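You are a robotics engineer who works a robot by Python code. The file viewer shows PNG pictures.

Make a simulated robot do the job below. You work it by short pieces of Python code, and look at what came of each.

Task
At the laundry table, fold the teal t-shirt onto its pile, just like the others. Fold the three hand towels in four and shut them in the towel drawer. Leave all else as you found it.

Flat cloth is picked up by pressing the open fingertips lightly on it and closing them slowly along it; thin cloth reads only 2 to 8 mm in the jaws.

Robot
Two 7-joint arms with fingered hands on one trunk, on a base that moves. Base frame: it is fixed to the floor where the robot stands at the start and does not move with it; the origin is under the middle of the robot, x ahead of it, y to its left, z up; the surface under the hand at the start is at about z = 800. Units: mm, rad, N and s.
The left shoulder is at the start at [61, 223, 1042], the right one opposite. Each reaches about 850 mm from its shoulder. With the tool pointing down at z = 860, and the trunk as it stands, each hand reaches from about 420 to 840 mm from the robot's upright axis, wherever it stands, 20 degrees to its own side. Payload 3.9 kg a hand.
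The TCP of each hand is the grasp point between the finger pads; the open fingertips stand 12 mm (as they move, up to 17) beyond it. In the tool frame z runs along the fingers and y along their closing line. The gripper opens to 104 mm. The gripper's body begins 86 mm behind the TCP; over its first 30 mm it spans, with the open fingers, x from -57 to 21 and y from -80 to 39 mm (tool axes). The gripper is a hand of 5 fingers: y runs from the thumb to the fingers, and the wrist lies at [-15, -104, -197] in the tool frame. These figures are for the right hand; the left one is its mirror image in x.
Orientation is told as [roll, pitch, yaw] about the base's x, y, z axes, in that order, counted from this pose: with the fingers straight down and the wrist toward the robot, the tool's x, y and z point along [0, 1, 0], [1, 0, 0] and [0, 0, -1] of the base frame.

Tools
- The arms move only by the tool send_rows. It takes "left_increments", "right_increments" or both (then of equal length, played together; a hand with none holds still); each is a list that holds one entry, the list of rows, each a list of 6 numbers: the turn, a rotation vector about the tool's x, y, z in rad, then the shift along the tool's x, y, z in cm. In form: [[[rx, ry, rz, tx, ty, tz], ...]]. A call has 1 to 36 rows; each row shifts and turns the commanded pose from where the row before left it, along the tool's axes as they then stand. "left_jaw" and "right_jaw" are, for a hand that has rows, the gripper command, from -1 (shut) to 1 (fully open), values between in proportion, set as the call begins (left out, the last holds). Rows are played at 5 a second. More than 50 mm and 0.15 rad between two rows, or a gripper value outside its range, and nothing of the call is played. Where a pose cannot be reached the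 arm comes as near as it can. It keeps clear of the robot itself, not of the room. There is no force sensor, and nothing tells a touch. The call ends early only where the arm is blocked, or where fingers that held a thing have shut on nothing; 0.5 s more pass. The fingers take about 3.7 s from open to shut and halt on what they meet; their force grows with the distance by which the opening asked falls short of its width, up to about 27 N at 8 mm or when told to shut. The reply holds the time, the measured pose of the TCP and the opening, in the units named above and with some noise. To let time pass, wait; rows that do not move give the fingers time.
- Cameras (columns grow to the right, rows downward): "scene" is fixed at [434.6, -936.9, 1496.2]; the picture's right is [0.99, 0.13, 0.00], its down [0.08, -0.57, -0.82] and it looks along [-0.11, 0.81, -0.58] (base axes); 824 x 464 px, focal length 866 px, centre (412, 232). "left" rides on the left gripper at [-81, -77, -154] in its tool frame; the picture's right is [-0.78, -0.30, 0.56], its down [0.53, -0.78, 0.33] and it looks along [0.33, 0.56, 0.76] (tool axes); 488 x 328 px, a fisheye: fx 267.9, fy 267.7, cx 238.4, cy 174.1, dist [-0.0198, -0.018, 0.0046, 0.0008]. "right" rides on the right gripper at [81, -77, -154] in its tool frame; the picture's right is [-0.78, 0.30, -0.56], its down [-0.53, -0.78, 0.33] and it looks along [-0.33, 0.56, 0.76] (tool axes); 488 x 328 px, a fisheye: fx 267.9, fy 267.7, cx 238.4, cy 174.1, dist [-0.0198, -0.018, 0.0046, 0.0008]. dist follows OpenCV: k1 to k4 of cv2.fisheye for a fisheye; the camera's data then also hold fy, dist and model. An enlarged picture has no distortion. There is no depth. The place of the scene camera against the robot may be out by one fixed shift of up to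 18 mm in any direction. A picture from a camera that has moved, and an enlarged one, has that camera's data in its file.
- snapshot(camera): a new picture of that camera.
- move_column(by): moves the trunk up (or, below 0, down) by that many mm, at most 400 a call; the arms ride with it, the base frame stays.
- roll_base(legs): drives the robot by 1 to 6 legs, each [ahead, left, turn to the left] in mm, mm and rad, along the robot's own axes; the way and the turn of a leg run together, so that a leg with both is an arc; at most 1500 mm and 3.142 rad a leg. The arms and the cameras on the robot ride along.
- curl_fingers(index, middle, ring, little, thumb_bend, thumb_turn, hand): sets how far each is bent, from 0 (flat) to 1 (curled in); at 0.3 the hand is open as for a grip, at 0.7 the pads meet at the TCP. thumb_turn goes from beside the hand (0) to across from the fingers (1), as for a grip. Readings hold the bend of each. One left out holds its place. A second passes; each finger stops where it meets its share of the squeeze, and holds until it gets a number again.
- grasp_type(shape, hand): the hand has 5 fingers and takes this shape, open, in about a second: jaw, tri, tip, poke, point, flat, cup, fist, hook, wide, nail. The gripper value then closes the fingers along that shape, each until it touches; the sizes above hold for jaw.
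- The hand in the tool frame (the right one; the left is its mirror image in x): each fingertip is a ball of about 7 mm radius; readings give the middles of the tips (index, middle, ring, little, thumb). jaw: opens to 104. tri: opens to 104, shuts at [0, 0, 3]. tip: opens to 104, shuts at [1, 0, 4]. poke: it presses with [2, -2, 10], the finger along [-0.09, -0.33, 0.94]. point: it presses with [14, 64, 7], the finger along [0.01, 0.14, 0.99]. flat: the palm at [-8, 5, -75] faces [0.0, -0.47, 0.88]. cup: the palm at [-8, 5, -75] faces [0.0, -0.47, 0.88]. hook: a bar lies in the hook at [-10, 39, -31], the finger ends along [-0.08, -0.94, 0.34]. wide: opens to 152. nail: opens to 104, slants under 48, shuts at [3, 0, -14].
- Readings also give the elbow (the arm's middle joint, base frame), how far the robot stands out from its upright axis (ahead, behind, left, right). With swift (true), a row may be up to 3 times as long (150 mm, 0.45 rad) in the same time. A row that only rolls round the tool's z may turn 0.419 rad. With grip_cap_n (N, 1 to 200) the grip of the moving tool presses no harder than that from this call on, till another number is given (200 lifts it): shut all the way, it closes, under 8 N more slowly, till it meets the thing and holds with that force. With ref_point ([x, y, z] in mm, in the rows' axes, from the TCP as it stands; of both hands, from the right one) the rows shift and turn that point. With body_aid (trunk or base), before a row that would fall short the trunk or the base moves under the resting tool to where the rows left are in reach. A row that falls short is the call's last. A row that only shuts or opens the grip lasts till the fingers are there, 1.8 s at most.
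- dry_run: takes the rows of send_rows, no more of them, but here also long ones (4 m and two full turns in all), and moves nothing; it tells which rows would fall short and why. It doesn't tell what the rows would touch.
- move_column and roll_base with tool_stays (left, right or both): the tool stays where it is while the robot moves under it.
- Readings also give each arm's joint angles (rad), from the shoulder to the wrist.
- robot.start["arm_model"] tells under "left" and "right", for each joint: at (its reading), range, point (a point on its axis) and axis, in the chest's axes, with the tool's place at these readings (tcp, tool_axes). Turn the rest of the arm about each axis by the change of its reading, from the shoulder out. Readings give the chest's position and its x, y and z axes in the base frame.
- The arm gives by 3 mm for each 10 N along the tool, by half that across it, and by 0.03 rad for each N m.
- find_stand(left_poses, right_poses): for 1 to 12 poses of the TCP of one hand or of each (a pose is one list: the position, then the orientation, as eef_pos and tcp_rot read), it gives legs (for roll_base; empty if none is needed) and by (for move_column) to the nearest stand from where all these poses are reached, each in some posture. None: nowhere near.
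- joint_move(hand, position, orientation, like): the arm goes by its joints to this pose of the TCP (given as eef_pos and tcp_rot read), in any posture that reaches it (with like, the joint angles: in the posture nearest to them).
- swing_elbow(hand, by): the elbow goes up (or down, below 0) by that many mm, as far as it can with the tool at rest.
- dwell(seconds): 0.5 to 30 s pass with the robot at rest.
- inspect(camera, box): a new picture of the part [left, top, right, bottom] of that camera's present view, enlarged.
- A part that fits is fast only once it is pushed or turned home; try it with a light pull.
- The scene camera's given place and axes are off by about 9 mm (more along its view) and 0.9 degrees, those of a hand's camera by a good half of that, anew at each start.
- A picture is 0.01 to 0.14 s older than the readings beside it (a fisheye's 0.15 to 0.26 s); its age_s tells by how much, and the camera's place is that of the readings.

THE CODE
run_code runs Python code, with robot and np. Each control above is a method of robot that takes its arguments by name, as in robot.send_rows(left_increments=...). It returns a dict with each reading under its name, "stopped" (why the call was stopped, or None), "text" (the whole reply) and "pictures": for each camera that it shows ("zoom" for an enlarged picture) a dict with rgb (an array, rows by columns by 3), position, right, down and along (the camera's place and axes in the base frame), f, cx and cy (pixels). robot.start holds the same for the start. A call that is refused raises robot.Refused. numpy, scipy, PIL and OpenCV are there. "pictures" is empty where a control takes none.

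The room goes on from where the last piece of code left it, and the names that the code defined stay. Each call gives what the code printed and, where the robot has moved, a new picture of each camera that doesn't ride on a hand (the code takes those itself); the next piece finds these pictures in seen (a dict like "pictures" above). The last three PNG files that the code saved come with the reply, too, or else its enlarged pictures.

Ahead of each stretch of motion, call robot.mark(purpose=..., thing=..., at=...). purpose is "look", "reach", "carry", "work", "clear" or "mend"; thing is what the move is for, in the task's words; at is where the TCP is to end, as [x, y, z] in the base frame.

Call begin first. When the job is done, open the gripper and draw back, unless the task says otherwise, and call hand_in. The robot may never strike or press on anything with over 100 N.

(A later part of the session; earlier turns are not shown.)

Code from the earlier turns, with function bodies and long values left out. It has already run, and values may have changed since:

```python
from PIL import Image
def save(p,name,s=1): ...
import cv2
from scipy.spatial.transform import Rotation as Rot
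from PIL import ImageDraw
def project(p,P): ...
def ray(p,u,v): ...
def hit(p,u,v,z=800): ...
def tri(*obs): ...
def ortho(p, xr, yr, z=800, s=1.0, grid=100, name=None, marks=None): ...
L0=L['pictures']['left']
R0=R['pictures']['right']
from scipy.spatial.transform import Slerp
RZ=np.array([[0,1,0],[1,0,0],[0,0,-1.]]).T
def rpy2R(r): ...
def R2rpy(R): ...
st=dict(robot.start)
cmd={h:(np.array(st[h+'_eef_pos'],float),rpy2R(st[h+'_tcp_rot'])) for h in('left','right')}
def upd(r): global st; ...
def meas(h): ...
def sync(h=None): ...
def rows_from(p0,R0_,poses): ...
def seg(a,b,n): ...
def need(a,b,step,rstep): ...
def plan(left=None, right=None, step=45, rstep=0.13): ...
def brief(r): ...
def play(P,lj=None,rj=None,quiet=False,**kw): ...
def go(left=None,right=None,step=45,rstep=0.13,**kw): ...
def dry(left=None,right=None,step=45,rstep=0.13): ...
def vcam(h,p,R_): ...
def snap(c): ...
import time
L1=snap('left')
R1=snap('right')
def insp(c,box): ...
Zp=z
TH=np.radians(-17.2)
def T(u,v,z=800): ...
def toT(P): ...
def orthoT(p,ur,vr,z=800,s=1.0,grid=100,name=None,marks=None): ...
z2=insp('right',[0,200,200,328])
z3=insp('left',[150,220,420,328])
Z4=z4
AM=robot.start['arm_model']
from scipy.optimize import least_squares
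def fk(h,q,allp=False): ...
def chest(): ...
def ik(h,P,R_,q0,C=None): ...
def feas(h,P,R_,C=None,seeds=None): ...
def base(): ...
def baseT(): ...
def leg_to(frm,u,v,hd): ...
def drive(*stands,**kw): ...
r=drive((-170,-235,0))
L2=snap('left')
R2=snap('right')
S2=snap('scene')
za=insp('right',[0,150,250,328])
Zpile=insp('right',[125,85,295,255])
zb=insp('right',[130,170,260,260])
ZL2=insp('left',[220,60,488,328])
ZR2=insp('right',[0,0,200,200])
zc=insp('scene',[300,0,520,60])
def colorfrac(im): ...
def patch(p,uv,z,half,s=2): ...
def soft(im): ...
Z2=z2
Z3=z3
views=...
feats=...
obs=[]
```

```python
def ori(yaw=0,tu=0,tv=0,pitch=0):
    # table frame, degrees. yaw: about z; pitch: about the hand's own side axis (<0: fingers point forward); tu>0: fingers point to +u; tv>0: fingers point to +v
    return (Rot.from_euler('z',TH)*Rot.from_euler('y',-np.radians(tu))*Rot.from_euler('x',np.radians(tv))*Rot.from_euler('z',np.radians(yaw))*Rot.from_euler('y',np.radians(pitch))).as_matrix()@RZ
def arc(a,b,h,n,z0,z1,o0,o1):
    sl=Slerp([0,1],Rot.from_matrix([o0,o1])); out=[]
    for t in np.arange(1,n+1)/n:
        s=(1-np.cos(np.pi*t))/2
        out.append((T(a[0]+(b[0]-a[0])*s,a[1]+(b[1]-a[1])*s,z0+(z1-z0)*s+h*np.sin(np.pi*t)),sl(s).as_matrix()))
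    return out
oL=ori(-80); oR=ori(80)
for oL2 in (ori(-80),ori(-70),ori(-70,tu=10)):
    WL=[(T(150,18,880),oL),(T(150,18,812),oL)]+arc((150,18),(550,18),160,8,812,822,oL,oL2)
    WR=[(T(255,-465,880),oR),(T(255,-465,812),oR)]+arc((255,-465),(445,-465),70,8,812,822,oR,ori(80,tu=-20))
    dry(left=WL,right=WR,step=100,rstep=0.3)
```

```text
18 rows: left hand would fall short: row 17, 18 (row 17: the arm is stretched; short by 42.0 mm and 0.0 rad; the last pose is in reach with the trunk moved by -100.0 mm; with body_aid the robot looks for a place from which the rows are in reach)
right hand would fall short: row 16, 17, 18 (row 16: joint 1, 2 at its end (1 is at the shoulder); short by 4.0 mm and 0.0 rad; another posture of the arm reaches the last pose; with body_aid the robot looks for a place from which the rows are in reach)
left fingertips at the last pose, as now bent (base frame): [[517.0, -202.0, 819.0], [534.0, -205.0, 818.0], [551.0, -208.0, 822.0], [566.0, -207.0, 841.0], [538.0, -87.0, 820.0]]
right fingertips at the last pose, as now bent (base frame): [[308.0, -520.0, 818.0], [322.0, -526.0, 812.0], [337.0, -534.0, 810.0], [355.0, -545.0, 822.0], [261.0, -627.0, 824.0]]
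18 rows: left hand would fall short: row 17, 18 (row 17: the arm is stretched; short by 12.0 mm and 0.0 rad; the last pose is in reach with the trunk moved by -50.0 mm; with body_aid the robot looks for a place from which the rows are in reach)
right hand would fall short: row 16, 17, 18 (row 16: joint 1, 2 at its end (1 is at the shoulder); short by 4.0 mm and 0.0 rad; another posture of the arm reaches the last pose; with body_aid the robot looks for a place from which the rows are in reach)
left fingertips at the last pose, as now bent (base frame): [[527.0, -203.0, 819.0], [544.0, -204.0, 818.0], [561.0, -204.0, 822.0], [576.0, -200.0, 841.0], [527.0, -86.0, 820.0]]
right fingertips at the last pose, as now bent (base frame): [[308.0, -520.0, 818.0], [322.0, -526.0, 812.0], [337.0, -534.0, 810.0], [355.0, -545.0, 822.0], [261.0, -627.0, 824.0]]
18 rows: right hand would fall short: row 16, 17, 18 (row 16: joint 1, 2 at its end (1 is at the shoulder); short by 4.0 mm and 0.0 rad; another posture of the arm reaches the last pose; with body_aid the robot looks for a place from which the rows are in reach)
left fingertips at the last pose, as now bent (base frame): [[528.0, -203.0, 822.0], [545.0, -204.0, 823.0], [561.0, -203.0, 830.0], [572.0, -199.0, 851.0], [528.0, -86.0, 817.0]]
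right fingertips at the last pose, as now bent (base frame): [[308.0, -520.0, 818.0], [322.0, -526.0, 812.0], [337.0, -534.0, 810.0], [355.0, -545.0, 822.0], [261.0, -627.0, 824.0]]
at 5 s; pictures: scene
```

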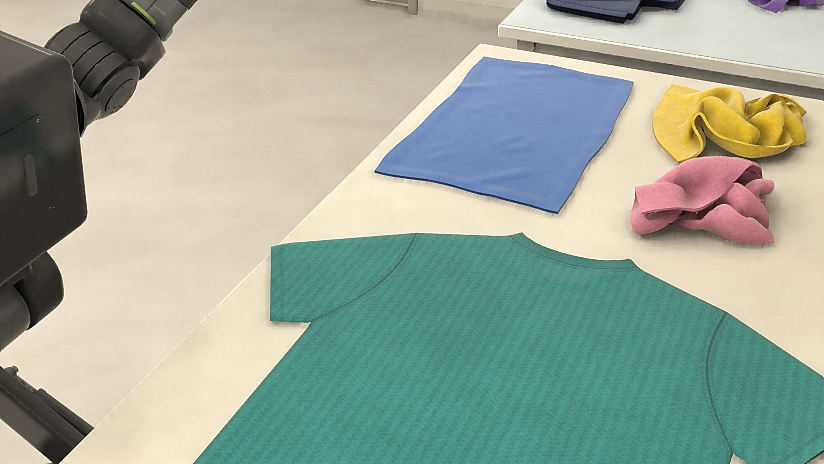

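```python
rng=np.random.default_rng(0)
def margin(h,q):
    rg=np.array(AM[h]['range']); return np.minimum(q-rg[:,0],rg[:,1]-q)
def elbow(h,q,C=None):
    cp,cR=C or chest(); return cp+cR@fk(h,q,True)[2][3]
def sols(h,P,R_,n=25,C=None):
    rg=np.array(AM[h]['range']); out=[]
    for i in range(n):
        q,e,er=ik(h,P,R_,rg[:,0]+(rg[:,1]-rg[:,0])*(.15+.7*rng.random(7)),C)
        if e<2 and er<.02: out.append(q)
    out.sort(key=lambda q:-margin(h,q).min()); return out
for h,P,o in(('right',T(255,-465,880),oR),('right',T(445,-465,822),oR),('left',T(150,18,880),oL)):
    print(h)
    for q in sols(h,P,o)[:8]: print(q.round(2),margin(h,q).min().round(2),toT(elbow(h,q)).round())
```

```text
right
[ 1.53  1.21 -1.19  1.98 -1.18  1.24  2.47] 0.53 [  21. -759. 1021.]
[-0.53  2.09  0.59  1.98 -0.71  0.83  2.13] 0.48 [  14. -738. 1162.]
[-0.52  2.09  0.59  1.98 -0.71  0.83  2.13] 0.48 [  14. -738. 1163.]
[ 1.01  1.01 -0.5   1.98  1.75 -1.56 -0.58] 0.45 [  38. -730.  932.]
[ 1.06  1.05 -0.58  1.98 -1.36  1.5   2.55] 0.45 [  35. -737.  946.]
[ 2.32  1.18 -2.15  1.98 -0.93  0.97  2.3 ] 0.42 [  14. -755. 1109.]
[ 0.97  0.96 -0.42  1.98  1.72 -1.61 -0.57] 0.39 [  42. -722.  918.]
[ 0.94  0.92 -0.37  1.98  1.69 -1.65 -0.56] 0.35 [  45. -715.  908.]
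right
[ 1.79  0.71 -1.75  1.07 -0.87  1.17  1.94] 0.82 [ 153. -656. 1051.]
[ 1.76  0.71 -1.67  1.07 -0.92  1.19  1.96] 0.81 [ 152. -657. 1043.]
[ 1.55  0.69 -1.25  1.07 -1.23  1.35  2.05] 0.66 [ 151. -653.  997.]
[ 1.54  0.69 -1.23  1.07  1.89 -1.36 -1.09] 0.65 [ 151. -652.  994.]
[ 1.51  0.68 -1.17  1.07 -1.29  1.38  2.06] 0.63 [ 151. -650.  987.]
[ 1.92  0.67 -2.01  1.07 -0.65  1.09  1.85] 0.55 [ 155. -649. 1080.]
[ 1.94  0.67 -2.05  1.07 -0.62  1.08  1.84] 0.52 [ 156. -647. 1084.]
[ 1.36  0.6  -0.83  1.07  1.6  -1.53 -1.06] 0.48 [ 153. -632.  950.]
left
[ 1.66  1.56 -1.34  2.31  2.07 -1.16 -0.71] 0.21 [ -86.  315. 1045.]
[ 0.45  1.23  0.05  2.31  1.9  -1.49 -0.56] 0.21 [-63. 296. 942.]
[ 0.47  1.44 -0.09  2.31  2.   -1.28 -0.65] 0.21 [ -80.  312. 1007.]
[ 0.51  0.94  0.15  2.31  1.8  -1.79 -0.47] 0.21 [-31. 254. 869.]
[-0.12  1.61  0.42  2.31  2.09 -1.13 -0.73] 0.21 [ -88.  314. 1056.]
[ 0.04  1.63  0.24  2.31  2.1  -1.1  -0.74] 0.21 [ -89.  314. 1064.]
[-0.19  1.6   0.49  2.31  2.08 -1.13 -0.73] 0.21 [ -88.  315. 1054.]
[ 1.46  1.55 -1.15  2.31 -1.08  1.16  2.44] 0.21 [ -86.  315. 1044.]
at 5 s; pictures: none, as the robot has not moved
```

```python
def fl(P): return [float(x) for x in P]
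def jpath(h,q1,n=8):
    q0=np.array(st[h+'_joint angles']); cp,cR=chest()
    for t in np.linspace(0,1,n):
        p,r,pts=fk(h,q0+(q1-q0)*t,True); print(toT(cp+cR@p).round(),toT(cp+cR@pts[3]).round())
def jmove(h,P,R_,like=None):
    a=dict(hand=h,position=fl(P),orientation=fl(R2rpy(R_)))
    if like is not None: a['like']=fl(like)
    r=upd(robot.joint_move(**a)); sync(); print(h,'at',toT(r[h+'_eef_pos']).round(1),r[h+'_joint angles'],'stopped',r['stopped']); return r
PR=T(255,-465,890)
qh,e,er=ik('right',PR,oR,np.array([1.7,1.2,-1.4,1.98,2.0,-1.2,-0.7])); print(qh.round(2),e,er); jpath('right',qh)
robot.mark(purpose='reach',thing='near hem corner of the teal t-shirt',at=fl(PR))
jmove('right',PR,oR,qh)
def jaw(w): return w/52-1
oL=ori(-75)
PL=T(150,18,890)
robot.mark(purpose='reach',thing='near sleeve of the teal t-shirt',at=fl(PL))
r=go(left=[(PL,oL)],right=[(T(255,-465,875),oR)],lj=jaw(48),rj=jaw(48))
print(r['left_fingertips'],r['right_fingertips'],r['left_bend'],r['left_joint angles'],r['right_joint angles'])
time.sleep(0.4)
L3=snap('left'); R3=snap('right'); S3=snap('scene'); save(L3,'l.png',2); save(R3,'r.png',2)
```

```text
[ 1.71  1.23 -1.38  1.98  2.02 -1.2  -0.69] 0.00011401379440765464 3.9887331860504134e-07
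[ 128. -704. 1232.] [-181. -685. 1269.]
[ 126. -747. 1164.] [-194. -723. 1218.]
[ 141. -757. 1089.] [-190. -753. 1164.]
[ 170. -735. 1020.] [-168. -774. 1113.]
[ 204. -685.  966.] [-132. -785. 1073.]
[ 235. -616.  929.] [ -85. -786. 1046.]
[ 253. -539.  905.] [ -32. -778. 1035.]
[ 255. -465.  890.] [  20. -760. 1042.]
right at [ 255.2 -465.   888.9] [1.651, 1.227, -1.309, 1.984, 2.0, -1.223, -0.674] stopped None
left pos [148.4, -26.5, 890.8] rot [0.003, 0.0, -1.611] w 46.4 err [-0.2  0.7  0.8] elb [3.0, 329.0, 1042.9]
right pos [106.0, -520.2, 876.1] rot [-0.005, -0.003, 1.094] w 46.7 err [-0.1 -0.6  1.1] elb [-208.0, -733.0, 1031.0]
stopped: None t 13.5 base [-229.2, -174.0, -0.297] chest [-210.1, -181.9, 1048.6]
[[-5.7, 30.3, 3.2], [11.3, 30.9, 3.8], [27.2, 32.0, 0.5], [41.8, 34.4, -11.8], [-0.4, -31.8, 2.7]] [[5.0, 31.4, 4.3], [-11.4, 31.3, 3.5], [-27.6, 32.4, 0.2], [-41.8, 33.7, -11.6], [-0.2, -32.2, 2.9]] [0.52, 0.52, 0.51, 0.51, 0.54, 1.0] [2.278, 1.587, -1.906, 2.339, 2.046, -1.164, -0.597] [1.621, 1.237, -1.312, 1.993, 1.984, -1.192, -0.693]
at 14 s; pictures: scene, l.png, r.png
```

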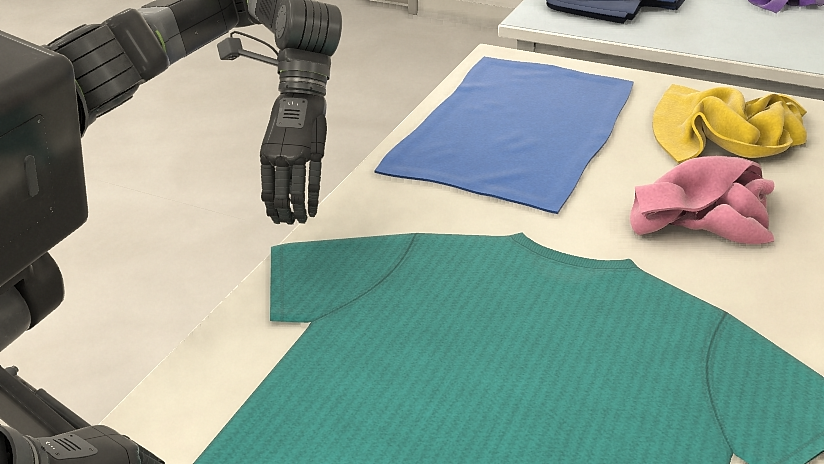

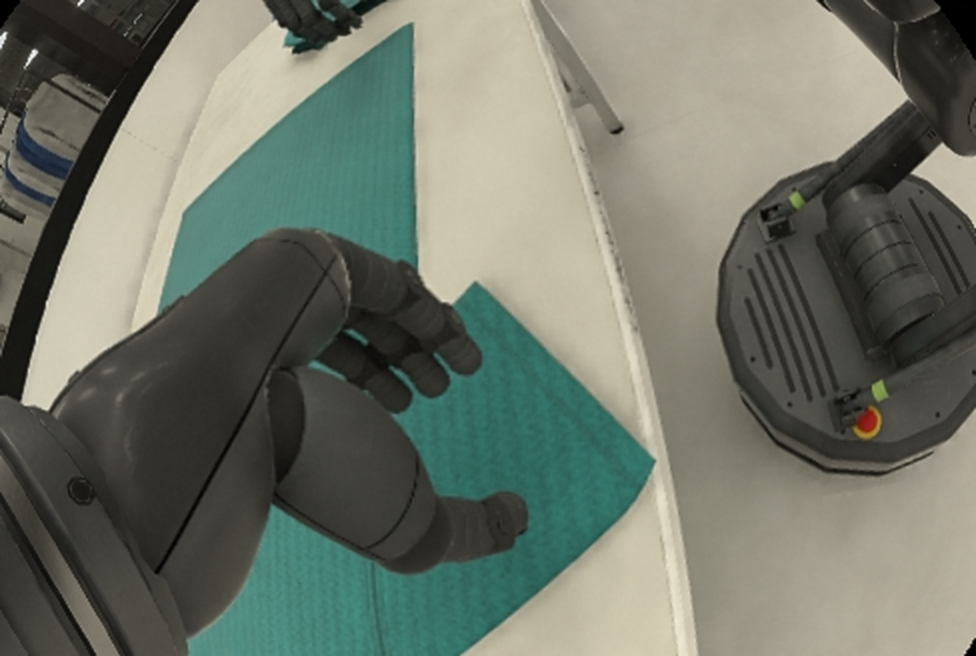

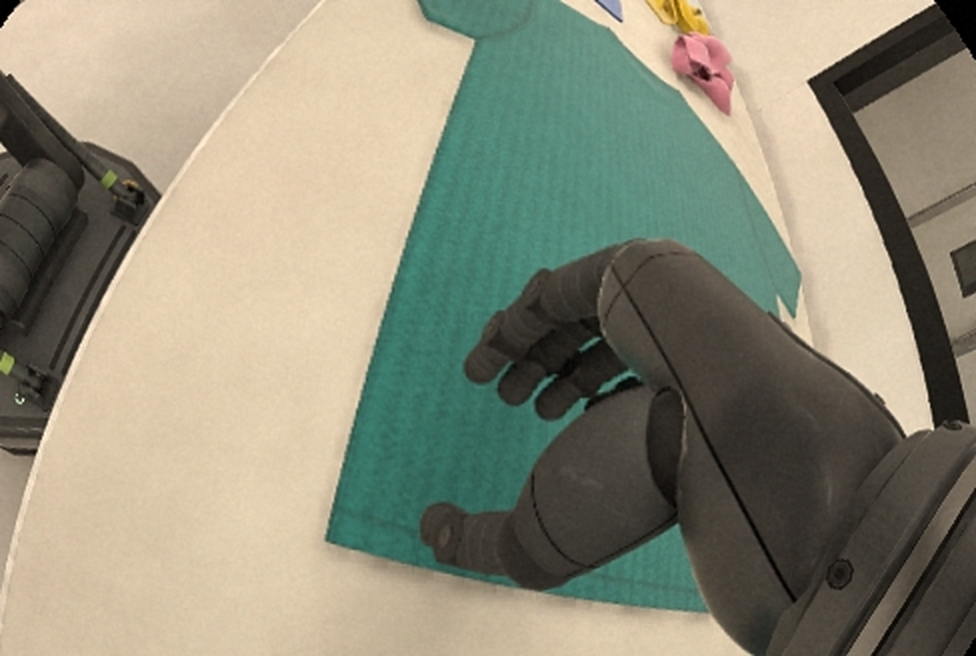

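```python
za=insp('left',[240,250,440,328]); save(za,'z1.png',2)
zb=insp('left',[240,0,440,90]); save(zb,'z2.png',2)
zc=insp('right',[60,0,300,80]); save(zc,'z3.png',2)
ZL3=insp('left',[170,120,350,300]); ZR3=insp('right',[140,140,300,300]); ZS3=insp('scene',[200,130,440,330])
```

```text
at 14 s; pictures: z1.png, z2.png, z3.png
```

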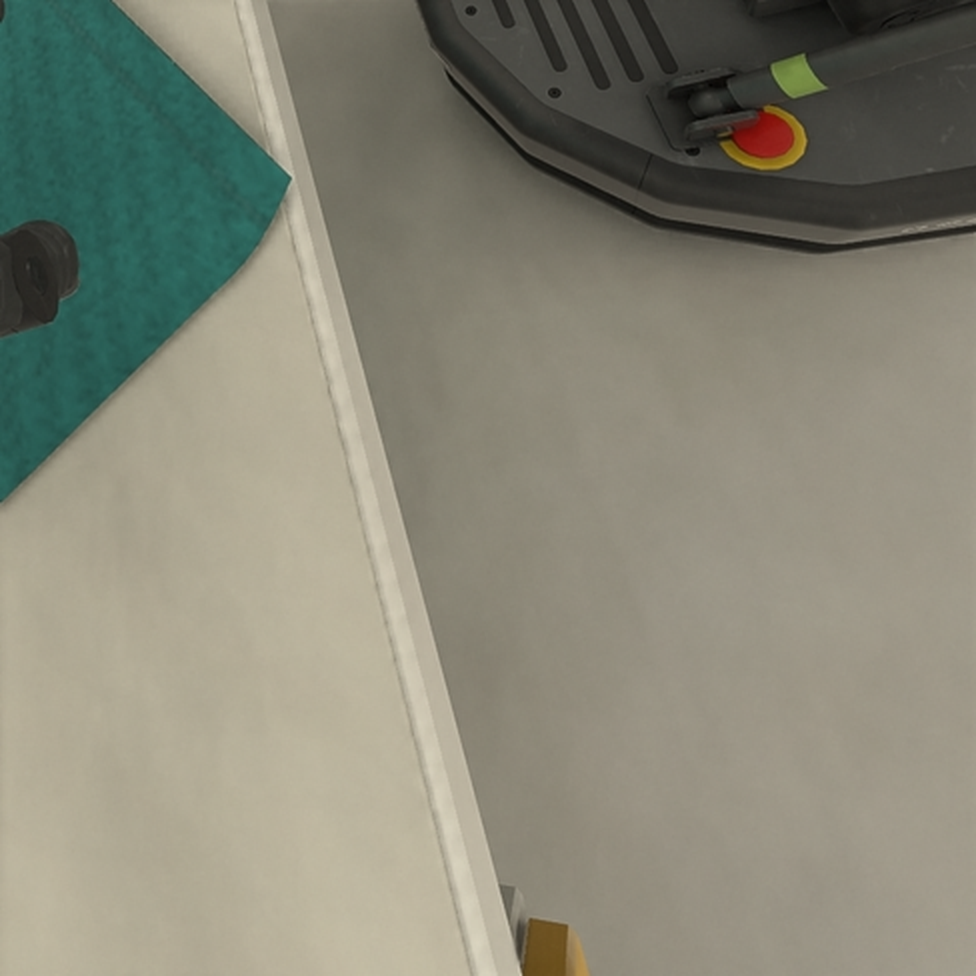

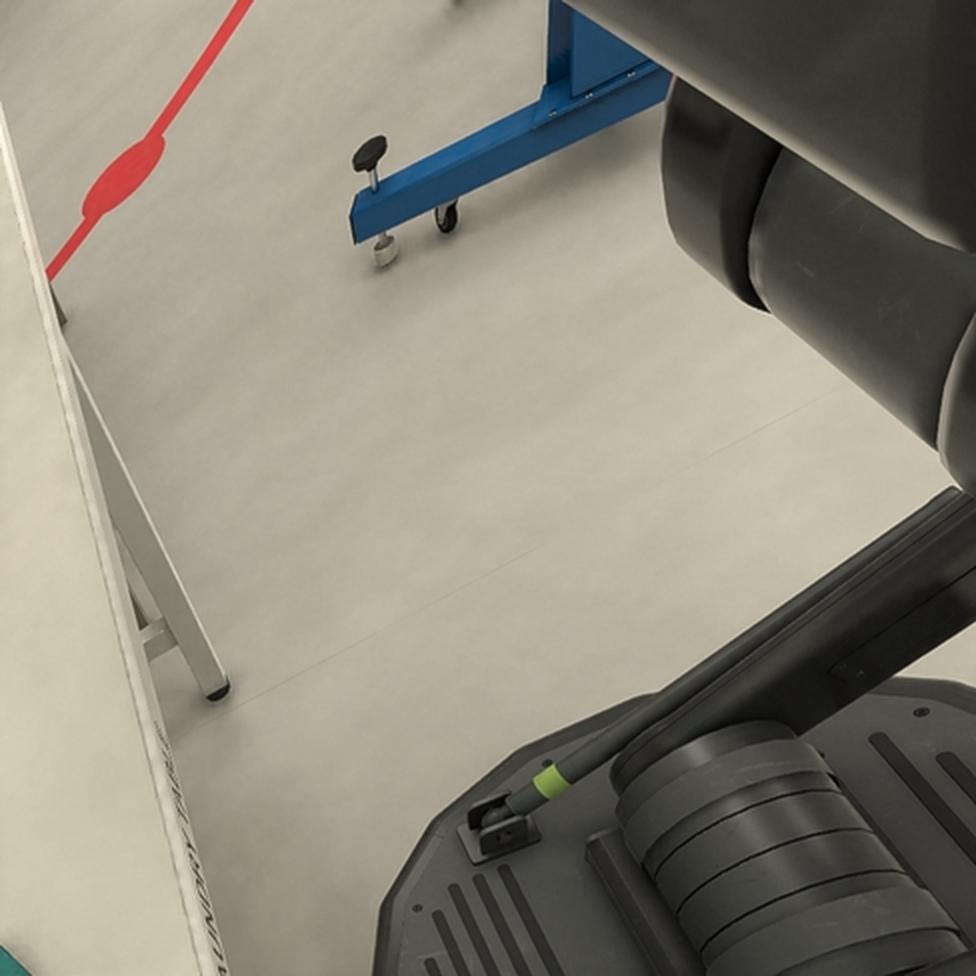

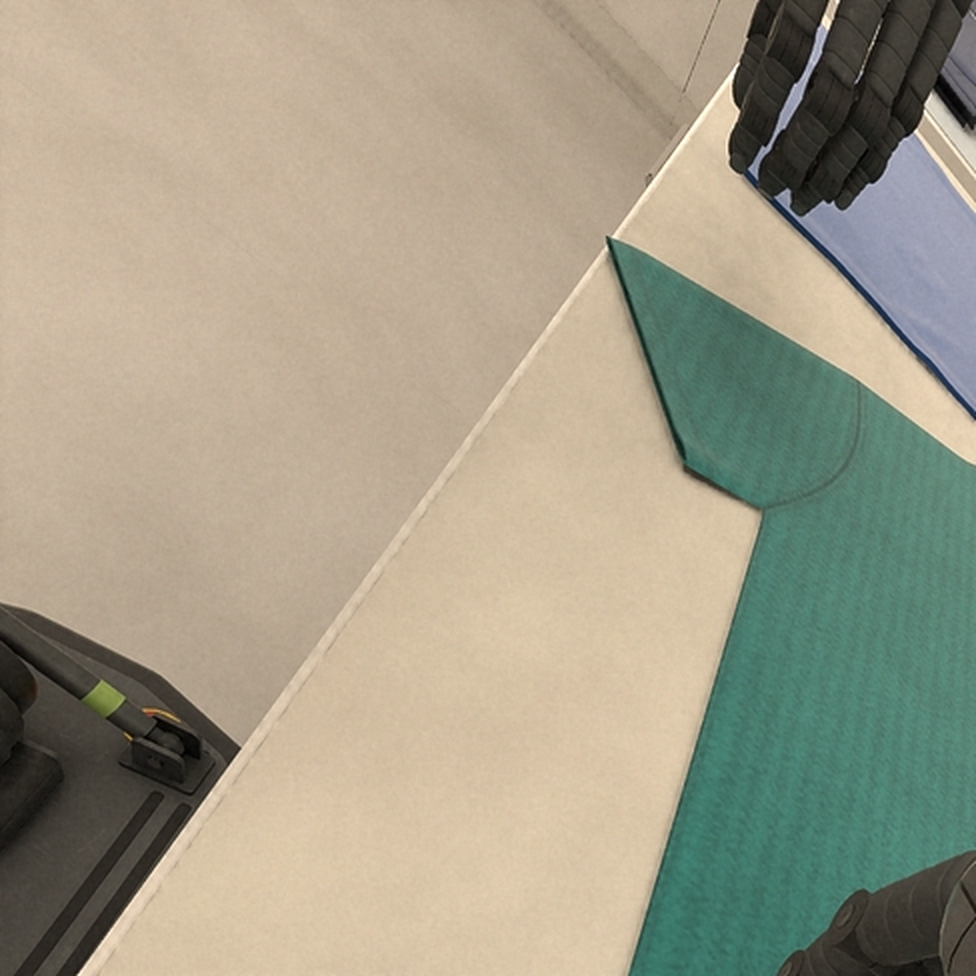

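```python
za=insp('left',[160,300,488,328]); save(za,'z1.png',2); ZD0=za
views.update({'L3':('left',L3),'R3':('right',R3),'ZL3':('left',ZL3),'ZR3':('right',ZR3),'Zc':('right',zc),'Zp':('right',Zp)})
feats['tipN']=((127,12),'S',804)
def collect(feats,views,thr=0.035):
    obs=[]
    for fn,(uv,ref,z) in feats.items():
        tp=soft(patch(views[ref][1],uv,z,16)); row=[]
        for vn,(cn,p) in views.items():
            im=patch(p,uv,z,60); res=cv2.matchTemplate(soft(im),tp,cv2.TM_SQDIFF); mn,_,loc,_=cv2.minMaxLoc(res); e=mn/tp.size
            sub=im[loc[1]:loc[1]+64,loc[0]:loc[0]+64]; dark=(sub.max(-1)<70).mean()
            du=-(loc[1]-88)/2; dv=-(loc[0]-88)/2
            if e<thr and dark<0.05 and max(abs(du),abs(dv))<42:
                px=project(p,T(uv[0]+du,uv[1]+dv,z)); obs.append((fn,cn,p,px,vn)); row.append('%s(%.0f,%.0f)'%(vn,uv[0]+du,uv[1]+dv))
        print(fn,' '.join(row))
    return obs
obs=collect(feats,views)
def overlay(p,pts,name,s=2,rad=7):
    I=Image.fromarray(p['rgb'].astype('uint8')).resize((p['rgb'].shape[1]*s,p['rgb'].shape[0]*s),Image.LANCZOS); d=ImageDraw.Draw(I)
    for P in pts:
        u,v=(project(p,P)+.5)*s; r=rad*p['f']*s/((np.asarray(P)-p['position'])@p['along'] if p.get('model')!='fisheye' else np.linalg.norm(np.asarray(P)-p['position'])); d.ellipse([u-r,v-r,u+r,v+r],outline=(255,0,0))
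    I.save(name)
def tips(h): p,R_=meas(h); return [p+R_@np.array(t) for t in st[h+'_fingertips']]
overlay(ZL3,tips('left'),'z2.png'); overlay(ZS3,tips('left'),'z3.png')
```

```text
colF S(572,186) L0(576,195) L2(574,198) ZL2(573,199) R0(564,201) R1(564,203) Z4(564,204) R3(550,191)
colN S(422,184) L0(418,197) L2(416,201) ZL2(416,201) Z4(409,207) R3(404,198)
slF2 L0(800,-111) R0(783,-102) R1(781,-98) ZR2(786,-94) Z4(781,-98) R3(767,-108)
armF S(744,-93) L0(750,-92) R0(735,-85) R1(736,-82) ZR2(740,-78) Z4(736,-84) R3(722,-97)
armN S(251,-100) Z2(234,-83) ZR2(234,-76) Z4(234,-82) R3(230,-85) Zc(231,-86)
slN2 S(204,-118) Z2(186,-102) ZR2(188,-94) Z4(186,-100) L3(196,-119) R3(182,-101) ZL3(195,-118)
hemN Z2(237,-499) R2(238,-494) ZR2(236,-494) Z4(238,-498) L3(252,-535) R3(234,-501) ZR3(234,-501)
hemF R2(728,-497) ZR2(729,-498)
b1 S(453,249) L0(452,267) L2(449,272) ZL2(449,271) Z4(442,275) R3(430,262)
b2 S(453,724) L1(450,758) L2(447,764) ZL2(446,762) Z3(450,758)
b3 S(166,716) L1(151,758) Z3(150,758)
b4 S(166,237) ZL2(150,264)
tipN S(127,12) L3(110,24) ZL3(108,24) Zc(102,33)
at 14 s; pictures: z1.png, z2.png, z3.png
```

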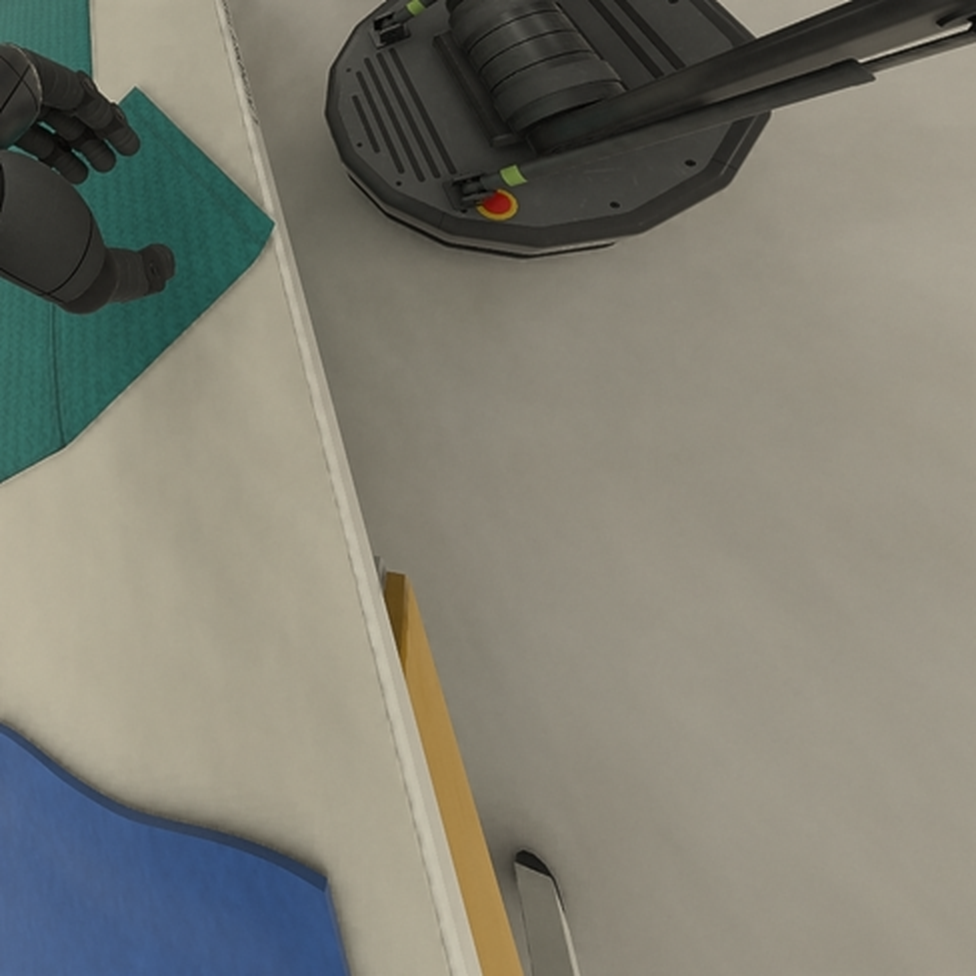

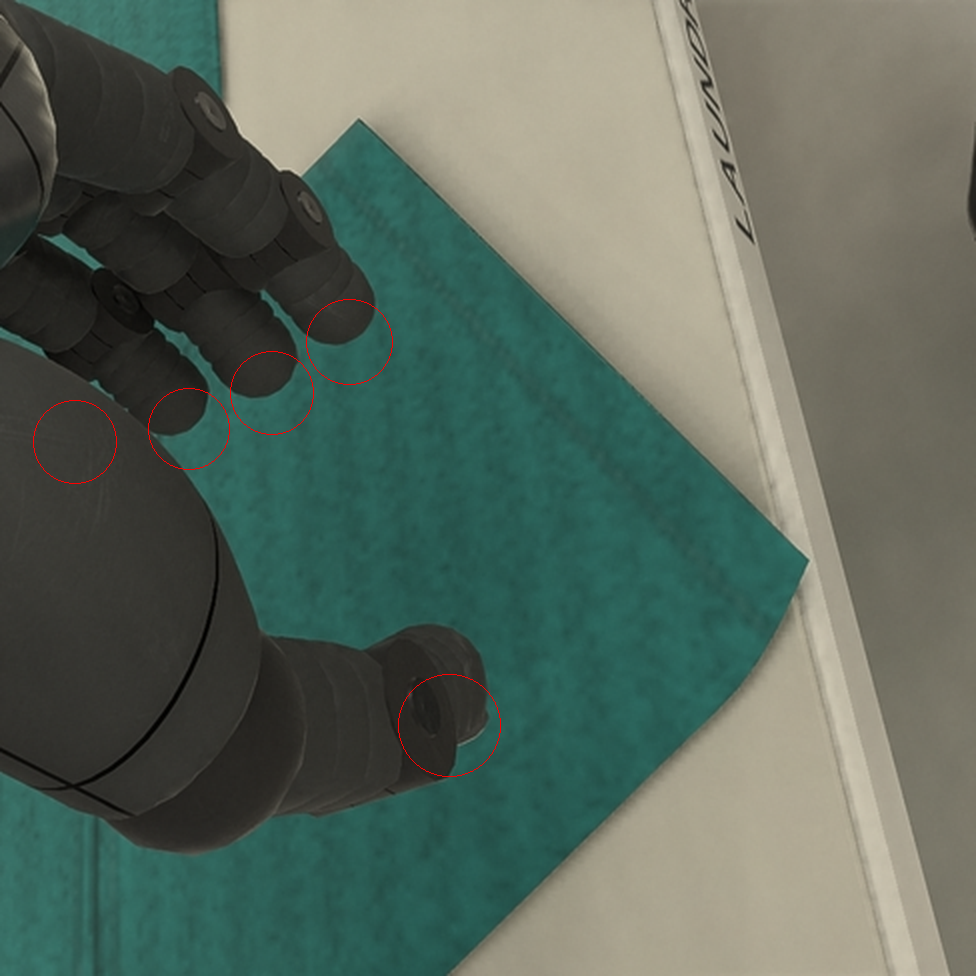

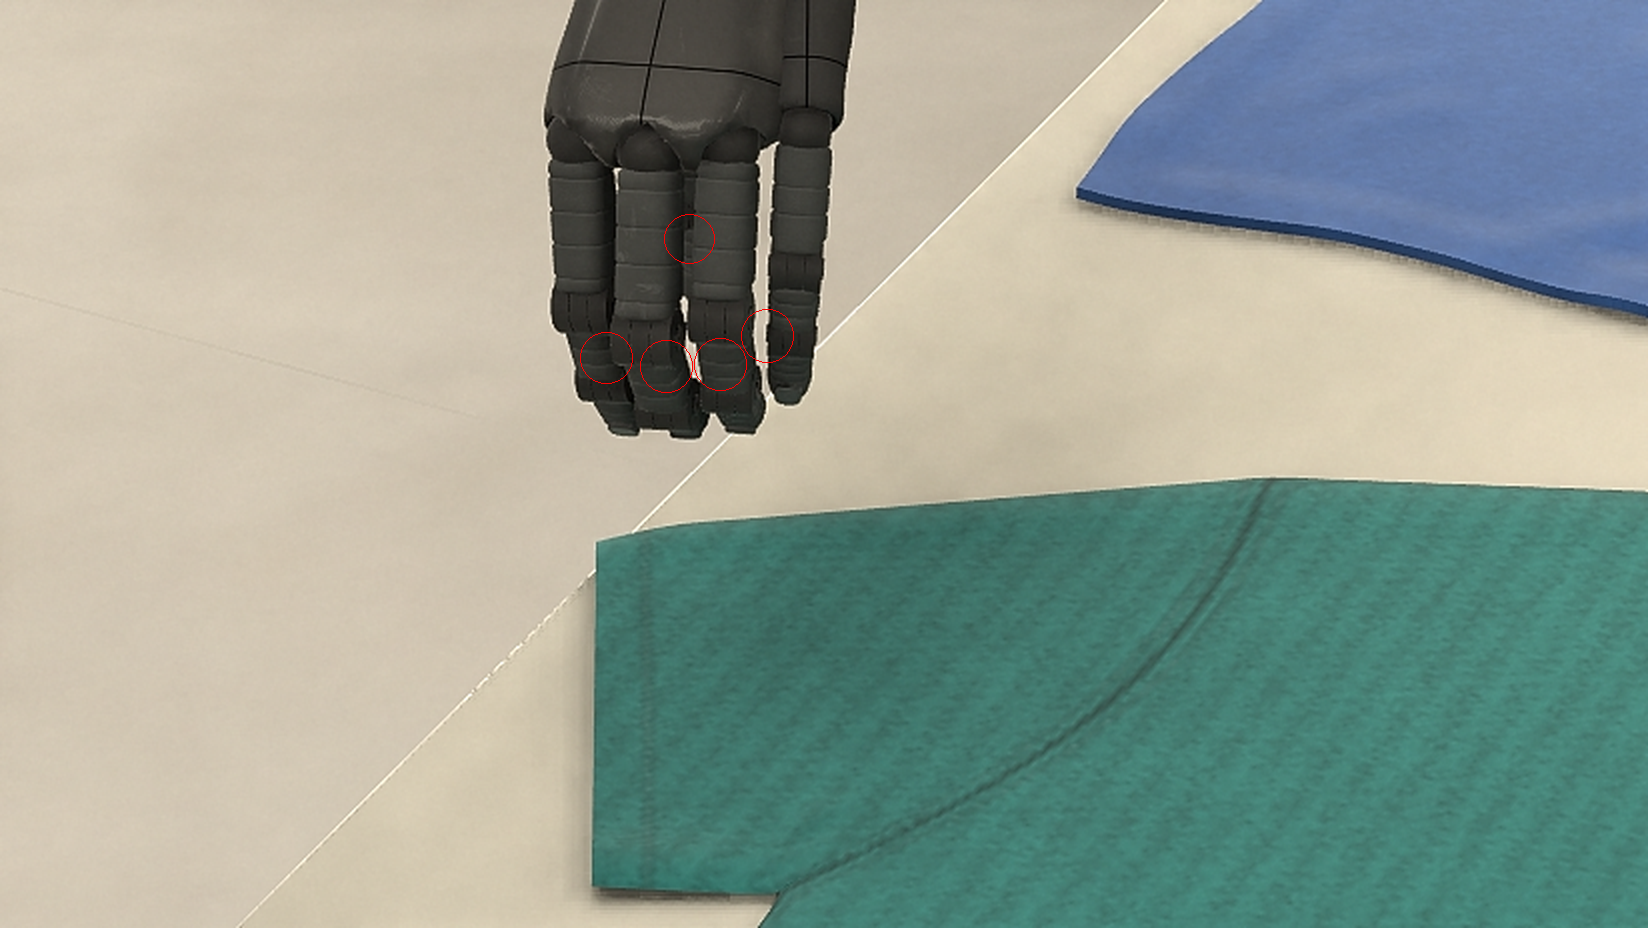

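```python
CAL={c:np.zeros(6) for c in('scene','left','right')}
def fix(p,cn,x=None):
    x=CAL[cn] if x is None else x
    M=np.array([p['right'],p['down'],p['along']],float).T
    u_,_,v_=np.linalg.svd(M); M=u_@v_
    q=dict(p); q['position']=np.asarray(p['position'])+M@x[:3]; M2=M@Rot.from_rotvec(x[3:]).as_matrix()
    q['right'],q['down'],q['along']=M2.T; return q
tl=tips('left'); tr=tips('right')
known=[('left',ZL3,tl[0],(337,306)),('left',ZL3,tl[1],(261,360)),('left',ZL3,tl[2],(171,398)),('left',ZL3,tl[4],(440,672)),
 ('scene',ZS3,tl[0],(622,412)),('scene',ZS3,tl[1],(683,415)),('scene',ZS3,tl[2],(741,412)),('scene',ZS3,tl[3],(789,385)),
 ('right',R3,tr[0],(483,365)),('right',R3,tr[1],(517,387)),('right',R3,tr[2],(553,402)),('right',R3,tr[4],(440,523))]
known=[(c,p,P,np.array(px)/2-.5) for c,p,P,px in known]
fn_=list(feats); cams=['scene','left','right']
def resid(x,show=False):
    cal={c:x[6*i:6*i+6] for i,c in enumerate(cams)}; zs=x[18]; zb=x[19]; F=x[20:].reshape(-1,2); r=[]
    for fn,cn,p,px,vn in obs:
        i=fn_.index(fn); P=T(F[i,0],F[i,1],zb if fn[0]=='b' else zs); q=fix(p,cn,cal[cn])
        D=ray(q,*px); d=P-q['position']; e=np.cross(D,d); dist=np.linalg.norm(d)
        s=0.8+dist*0.002; r+=list(e/s)
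        if show and np.linalg.norm(e)>2.5: print(fn,vn,np.linalg.norm(e).round(1))
    for cn,p,P,px in known:
        q=fix(p,cn,cal[cn]); e=np.cross(ray(q,*px),P-q['position']); r+=list(e/2.5)
        if show: print('tip',cn,np.linalg.norm(e).round(1))
    for c in cams:
        r+=list(cal[c][:3]/(12 if c=='scene' else 4)); r+=list(cal[c][3:]/(0.012 if c=='scene' else 0.007))
    r.append((zb-zs-2)/2)
    return np.array(r)
x0=np.r_[np.zeros(18),802,804,np.array([feats[f][0] for f in fn_],float).ravel()]
sol=least_squares(resid,x0,loss='soft_l1'); x=sol.x; resid(x,True)
for i,c in enumerate(cams): CAL[c]=x[6*i:6*i+6]; print(c,x[6*i:6*i+3].round(1),np.degrees(x[6*i+3:6*i+6]).round(2))
print('z shirt, towel',x[18:20], 'sd',np.sqrt(np.diag(np.linalg.inv(sol.jac.T@sol.jac)))[18])
for f,P in zip(fn_,x[20:].reshape(-1,2)): print(f,P.round(1))
```

```text
colF R3 2.8
armF R3 3.8
b1 R3 2.5
tip left 1.3
tip left 1.6
tip left 0.8
tip left 1.8
tip scene 1.6
tip scene 0.7
tip scene 0.4
tip scene 0.9
tip right 1.4
tip right 1.6
tip right 1.8
tip right 1.1
scene [-4.9 -1.4 -4.7] [0.51 0.   0.77]
left [1.7 7.2 1.9] [0.23 0.45 0.33]
right [ 0.7  2.6 -0.4] [-0.24  0.55  0.2 ]
z shirt, towel [804.03556975 804.96781084] sd 1.4055067981646758
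colF [566.2 192.2]
colN [412.3 195.7]
slF2 [ 783.  -108.6]
armF [736.8 -92.6]
armN [236.9 -89.6]
slN2 [ 189.3 -107.5]
hemN [ 237.  -503.6]
hemF [ 727. -509.]
b1 [445.2 264.4]
b2 [448.2 748.7]
b3 [154.1 751.8]
b4 [150.2 260.1]
tipN [108.3  30.9]
at 14 s; pictures: none, as the robot has not moved
```

```python
def snap(c): return fix(robot.snapshot(camera=c)['pictures'][c],c)
def insp(c,box): return fix(robot.inspect(camera=c,box=[int(b) for b in box])['pictures']['zoom'],c)
def zoomat(c,P,half=60,p=None):
    p=p or snap(c); u,v=project(p,P); H,W=p['rgb'].shape[:2]; hw=half*(824/464 if c=='scene' else 1)
    return insp(c,[max(0,min(W-20,u-hw)),max(0,min(H-20,v-half)),min(W,max(20,u+hw)),min(H,max(20,v+half))])
def hands(name='h.png',half=75):
    time.sleep(0.35); ims=[]
    for h in('left','right'): ims.append(zoomat(h,meas(h)[0],half)['rgb'])
    Image.fromarray(np.hstack(ims).astype('uint8')).resize((1464,732),Image.LANCZOS).save(name)
def state():
    for h in('left','right'): print(h,toT(st[h+'_eef_pos']).round(1),'cmd',toT(cmd[h][0]).round(1),'w',st[h+'_gripper_width'],st[h+'_bend'],st[h+'_fingertips'])
gL=(148,15); gR=(258,-462)
robot.mark(purpose='reach',thing='near sleeve and hem corner of the teal t-shirt',at=fl(T(*gL,811)))
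go(left=[(T(*gL,822),oL),(T(*gL,811),oL)],right=[(T(*gR,822),oR),(T(*gR,811),oR)],step=[35,4],quiet=True); state(); hands()
```

```text
left [147.8  14.7 813.1] cmd [148.  15. 811.] w 46.4 [0.52, 0.52, 0.51, 0.51, 0.54, 1.0] [[-5.7, 30.3, 3.2], [11.3, 30.9, 3.8], [27.2, 32.0, 0.5], [41.8, 34.4, -11.8], [-0.4, -31.8, 2.7]]
right [ 258.2 -462.   813.3] cmd [ 258. -462.  811.] w 46.7 [0.52, 0.52, 0.51, 0.51, 0.54, 1.0] [[5.0, 31.4, 4.3], [-11.4, 31.3, 3.5], [-27.6, 32.4, 0.2], [-41.8, 33.7, -11.6], [-0.2, -32.2, 2.9]]
at 15 s; pictures: scene, h.png
```

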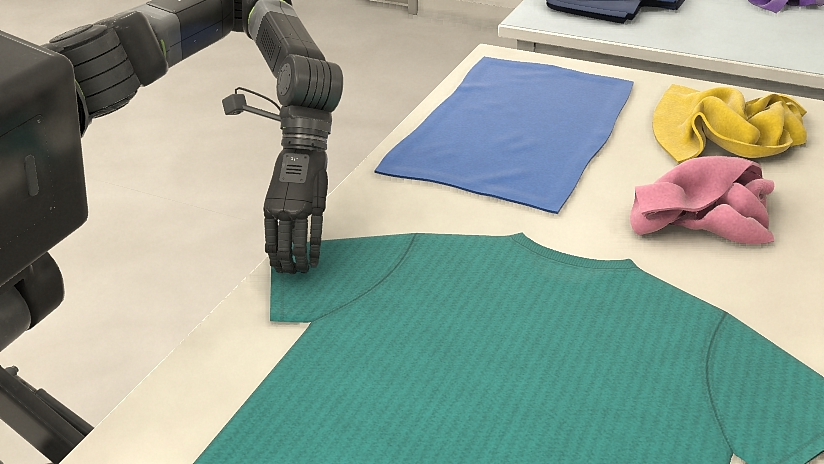

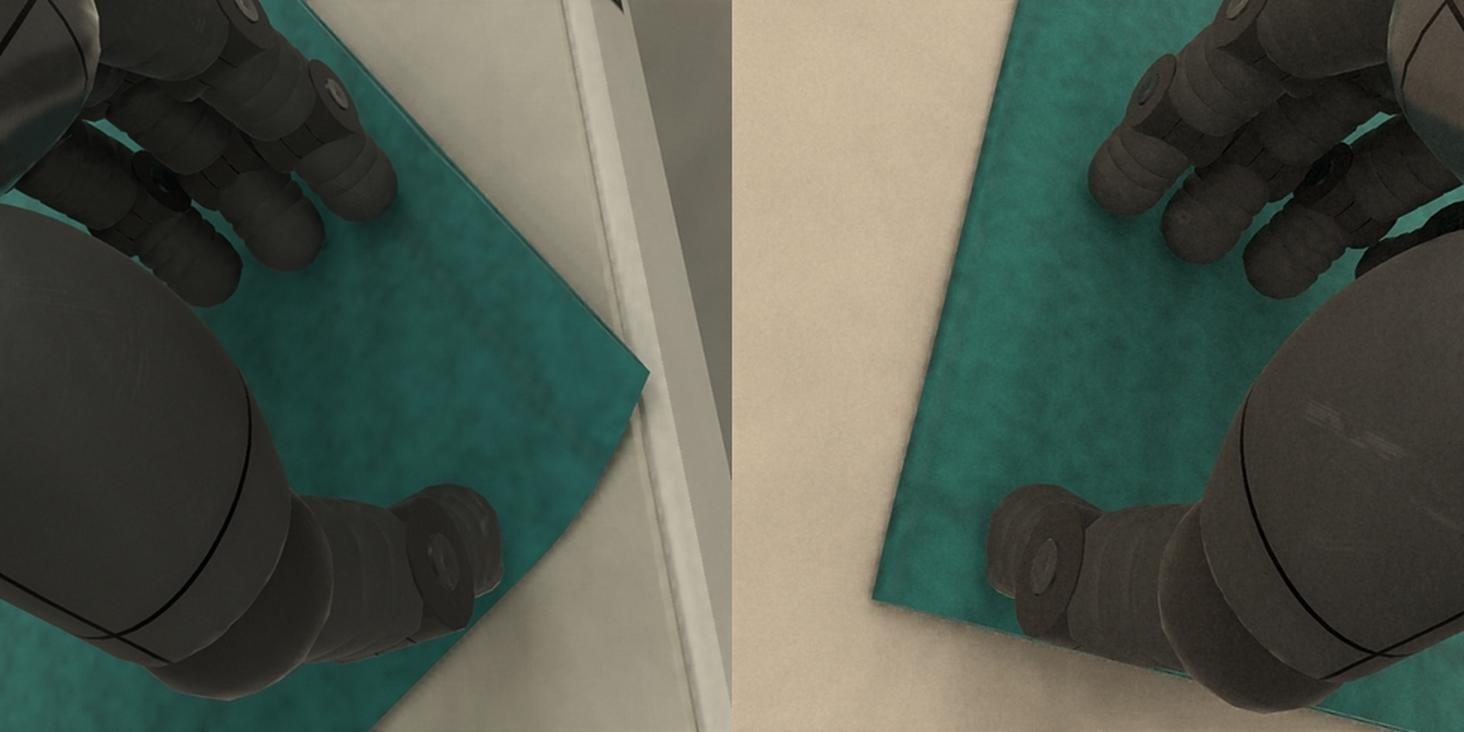

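```python
def hold(hs,n,lj=None,rj=None,**kw):
    return play({h:[cmd[h]]*n for h in hs},lj=lj,rj=rj,quiet=True,**kw)
robot.mark(purpose='work',thing='pinch the near sleeve and hem corner of the teal t-shirt',at=fl(T(*gL,811)))
r=hold(['left','right'],1,lj=-1,rj=-1); print(r['clock'],r['stopped']); state(); hands()
```

```text
17.7 None
left [147.8  14.7 814.4] cmd [148.  15. 811.] w 0.0 [0.66, 0.69, 0.72, 0.72, 0.7, 1.0] [[-5.8, 5.4, 5.3], [11.8, 7.3, 4.8], [27.3, 0.7, 0.0], [42.9, 1.6, -12.1], [-1.5, -7.8, 3.5]]
right [ 258.  -461.4  814.1] cmd [ 258. -462.  811.] w 0.0 [0.67, 0.7, 0.71, 0.72, 0.7, 1.0] [[6.4, 4.8, 5.2], [-13.8, 4.2, 5.0], [-27.2, 1.0, 0.9], [-42.2, 2.4, -11.9], [-1.2, -11.3, 4.5]]
at 18 s; pictures: scene, h.png
```

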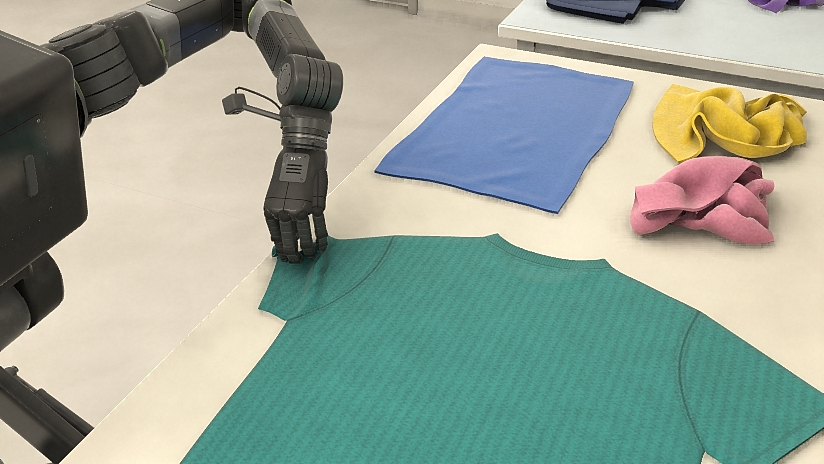

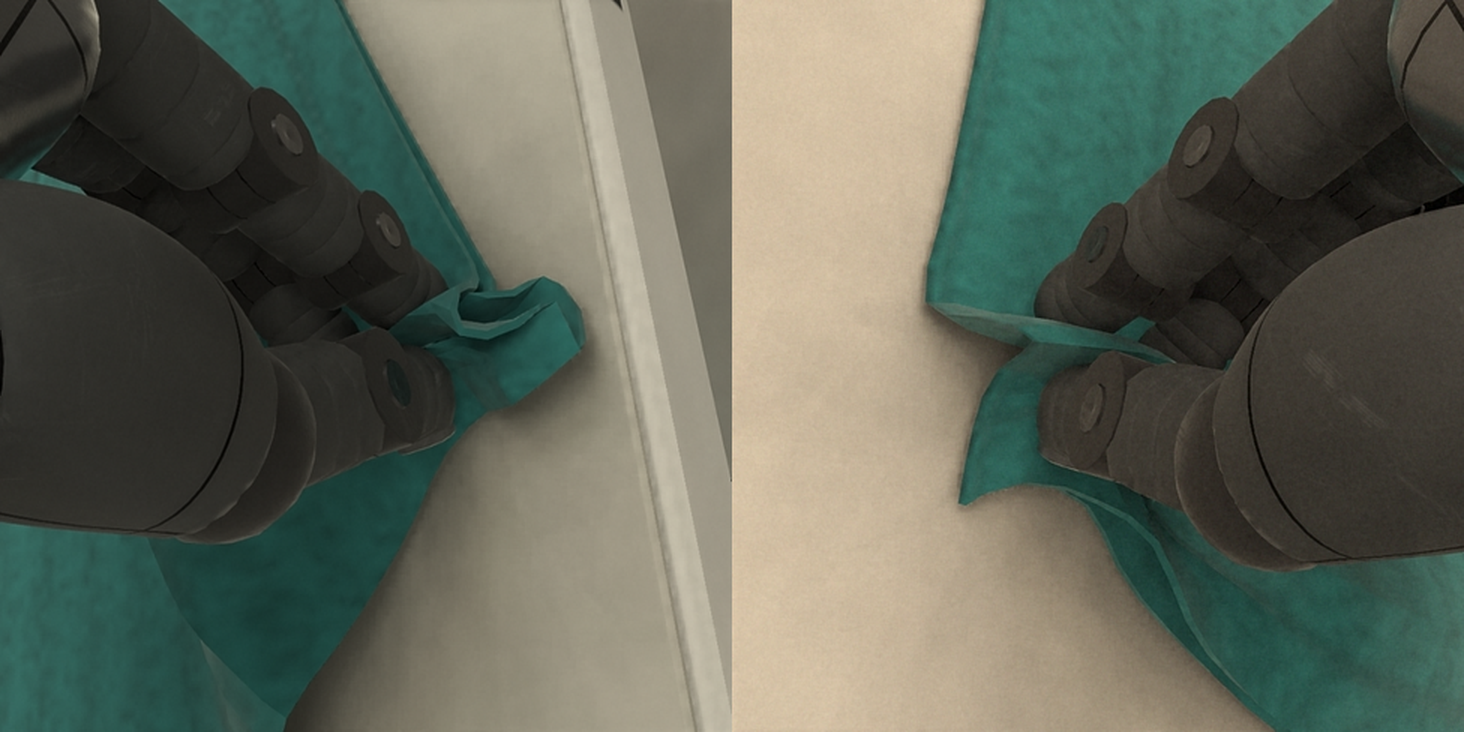

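```python
def top(name='o1.png',ur=(80,900),vr=(-560,320),z=804,cams=('scene',),s=1.2,marks=None):
    for i,c in enumerate(cams):
        orthoT(snap(c),ur,vr,z=z,s=s,grid=50,name=name if i==0 else 'o%d.png'%(i+1),marks=marks)
old=x[20:].reshape(-1,2)[:8]
top(cams=('scene','left','right'),marks=list(old))
```

```text
at 18 s; pictures: o1.png, o2.png, o3.png
```

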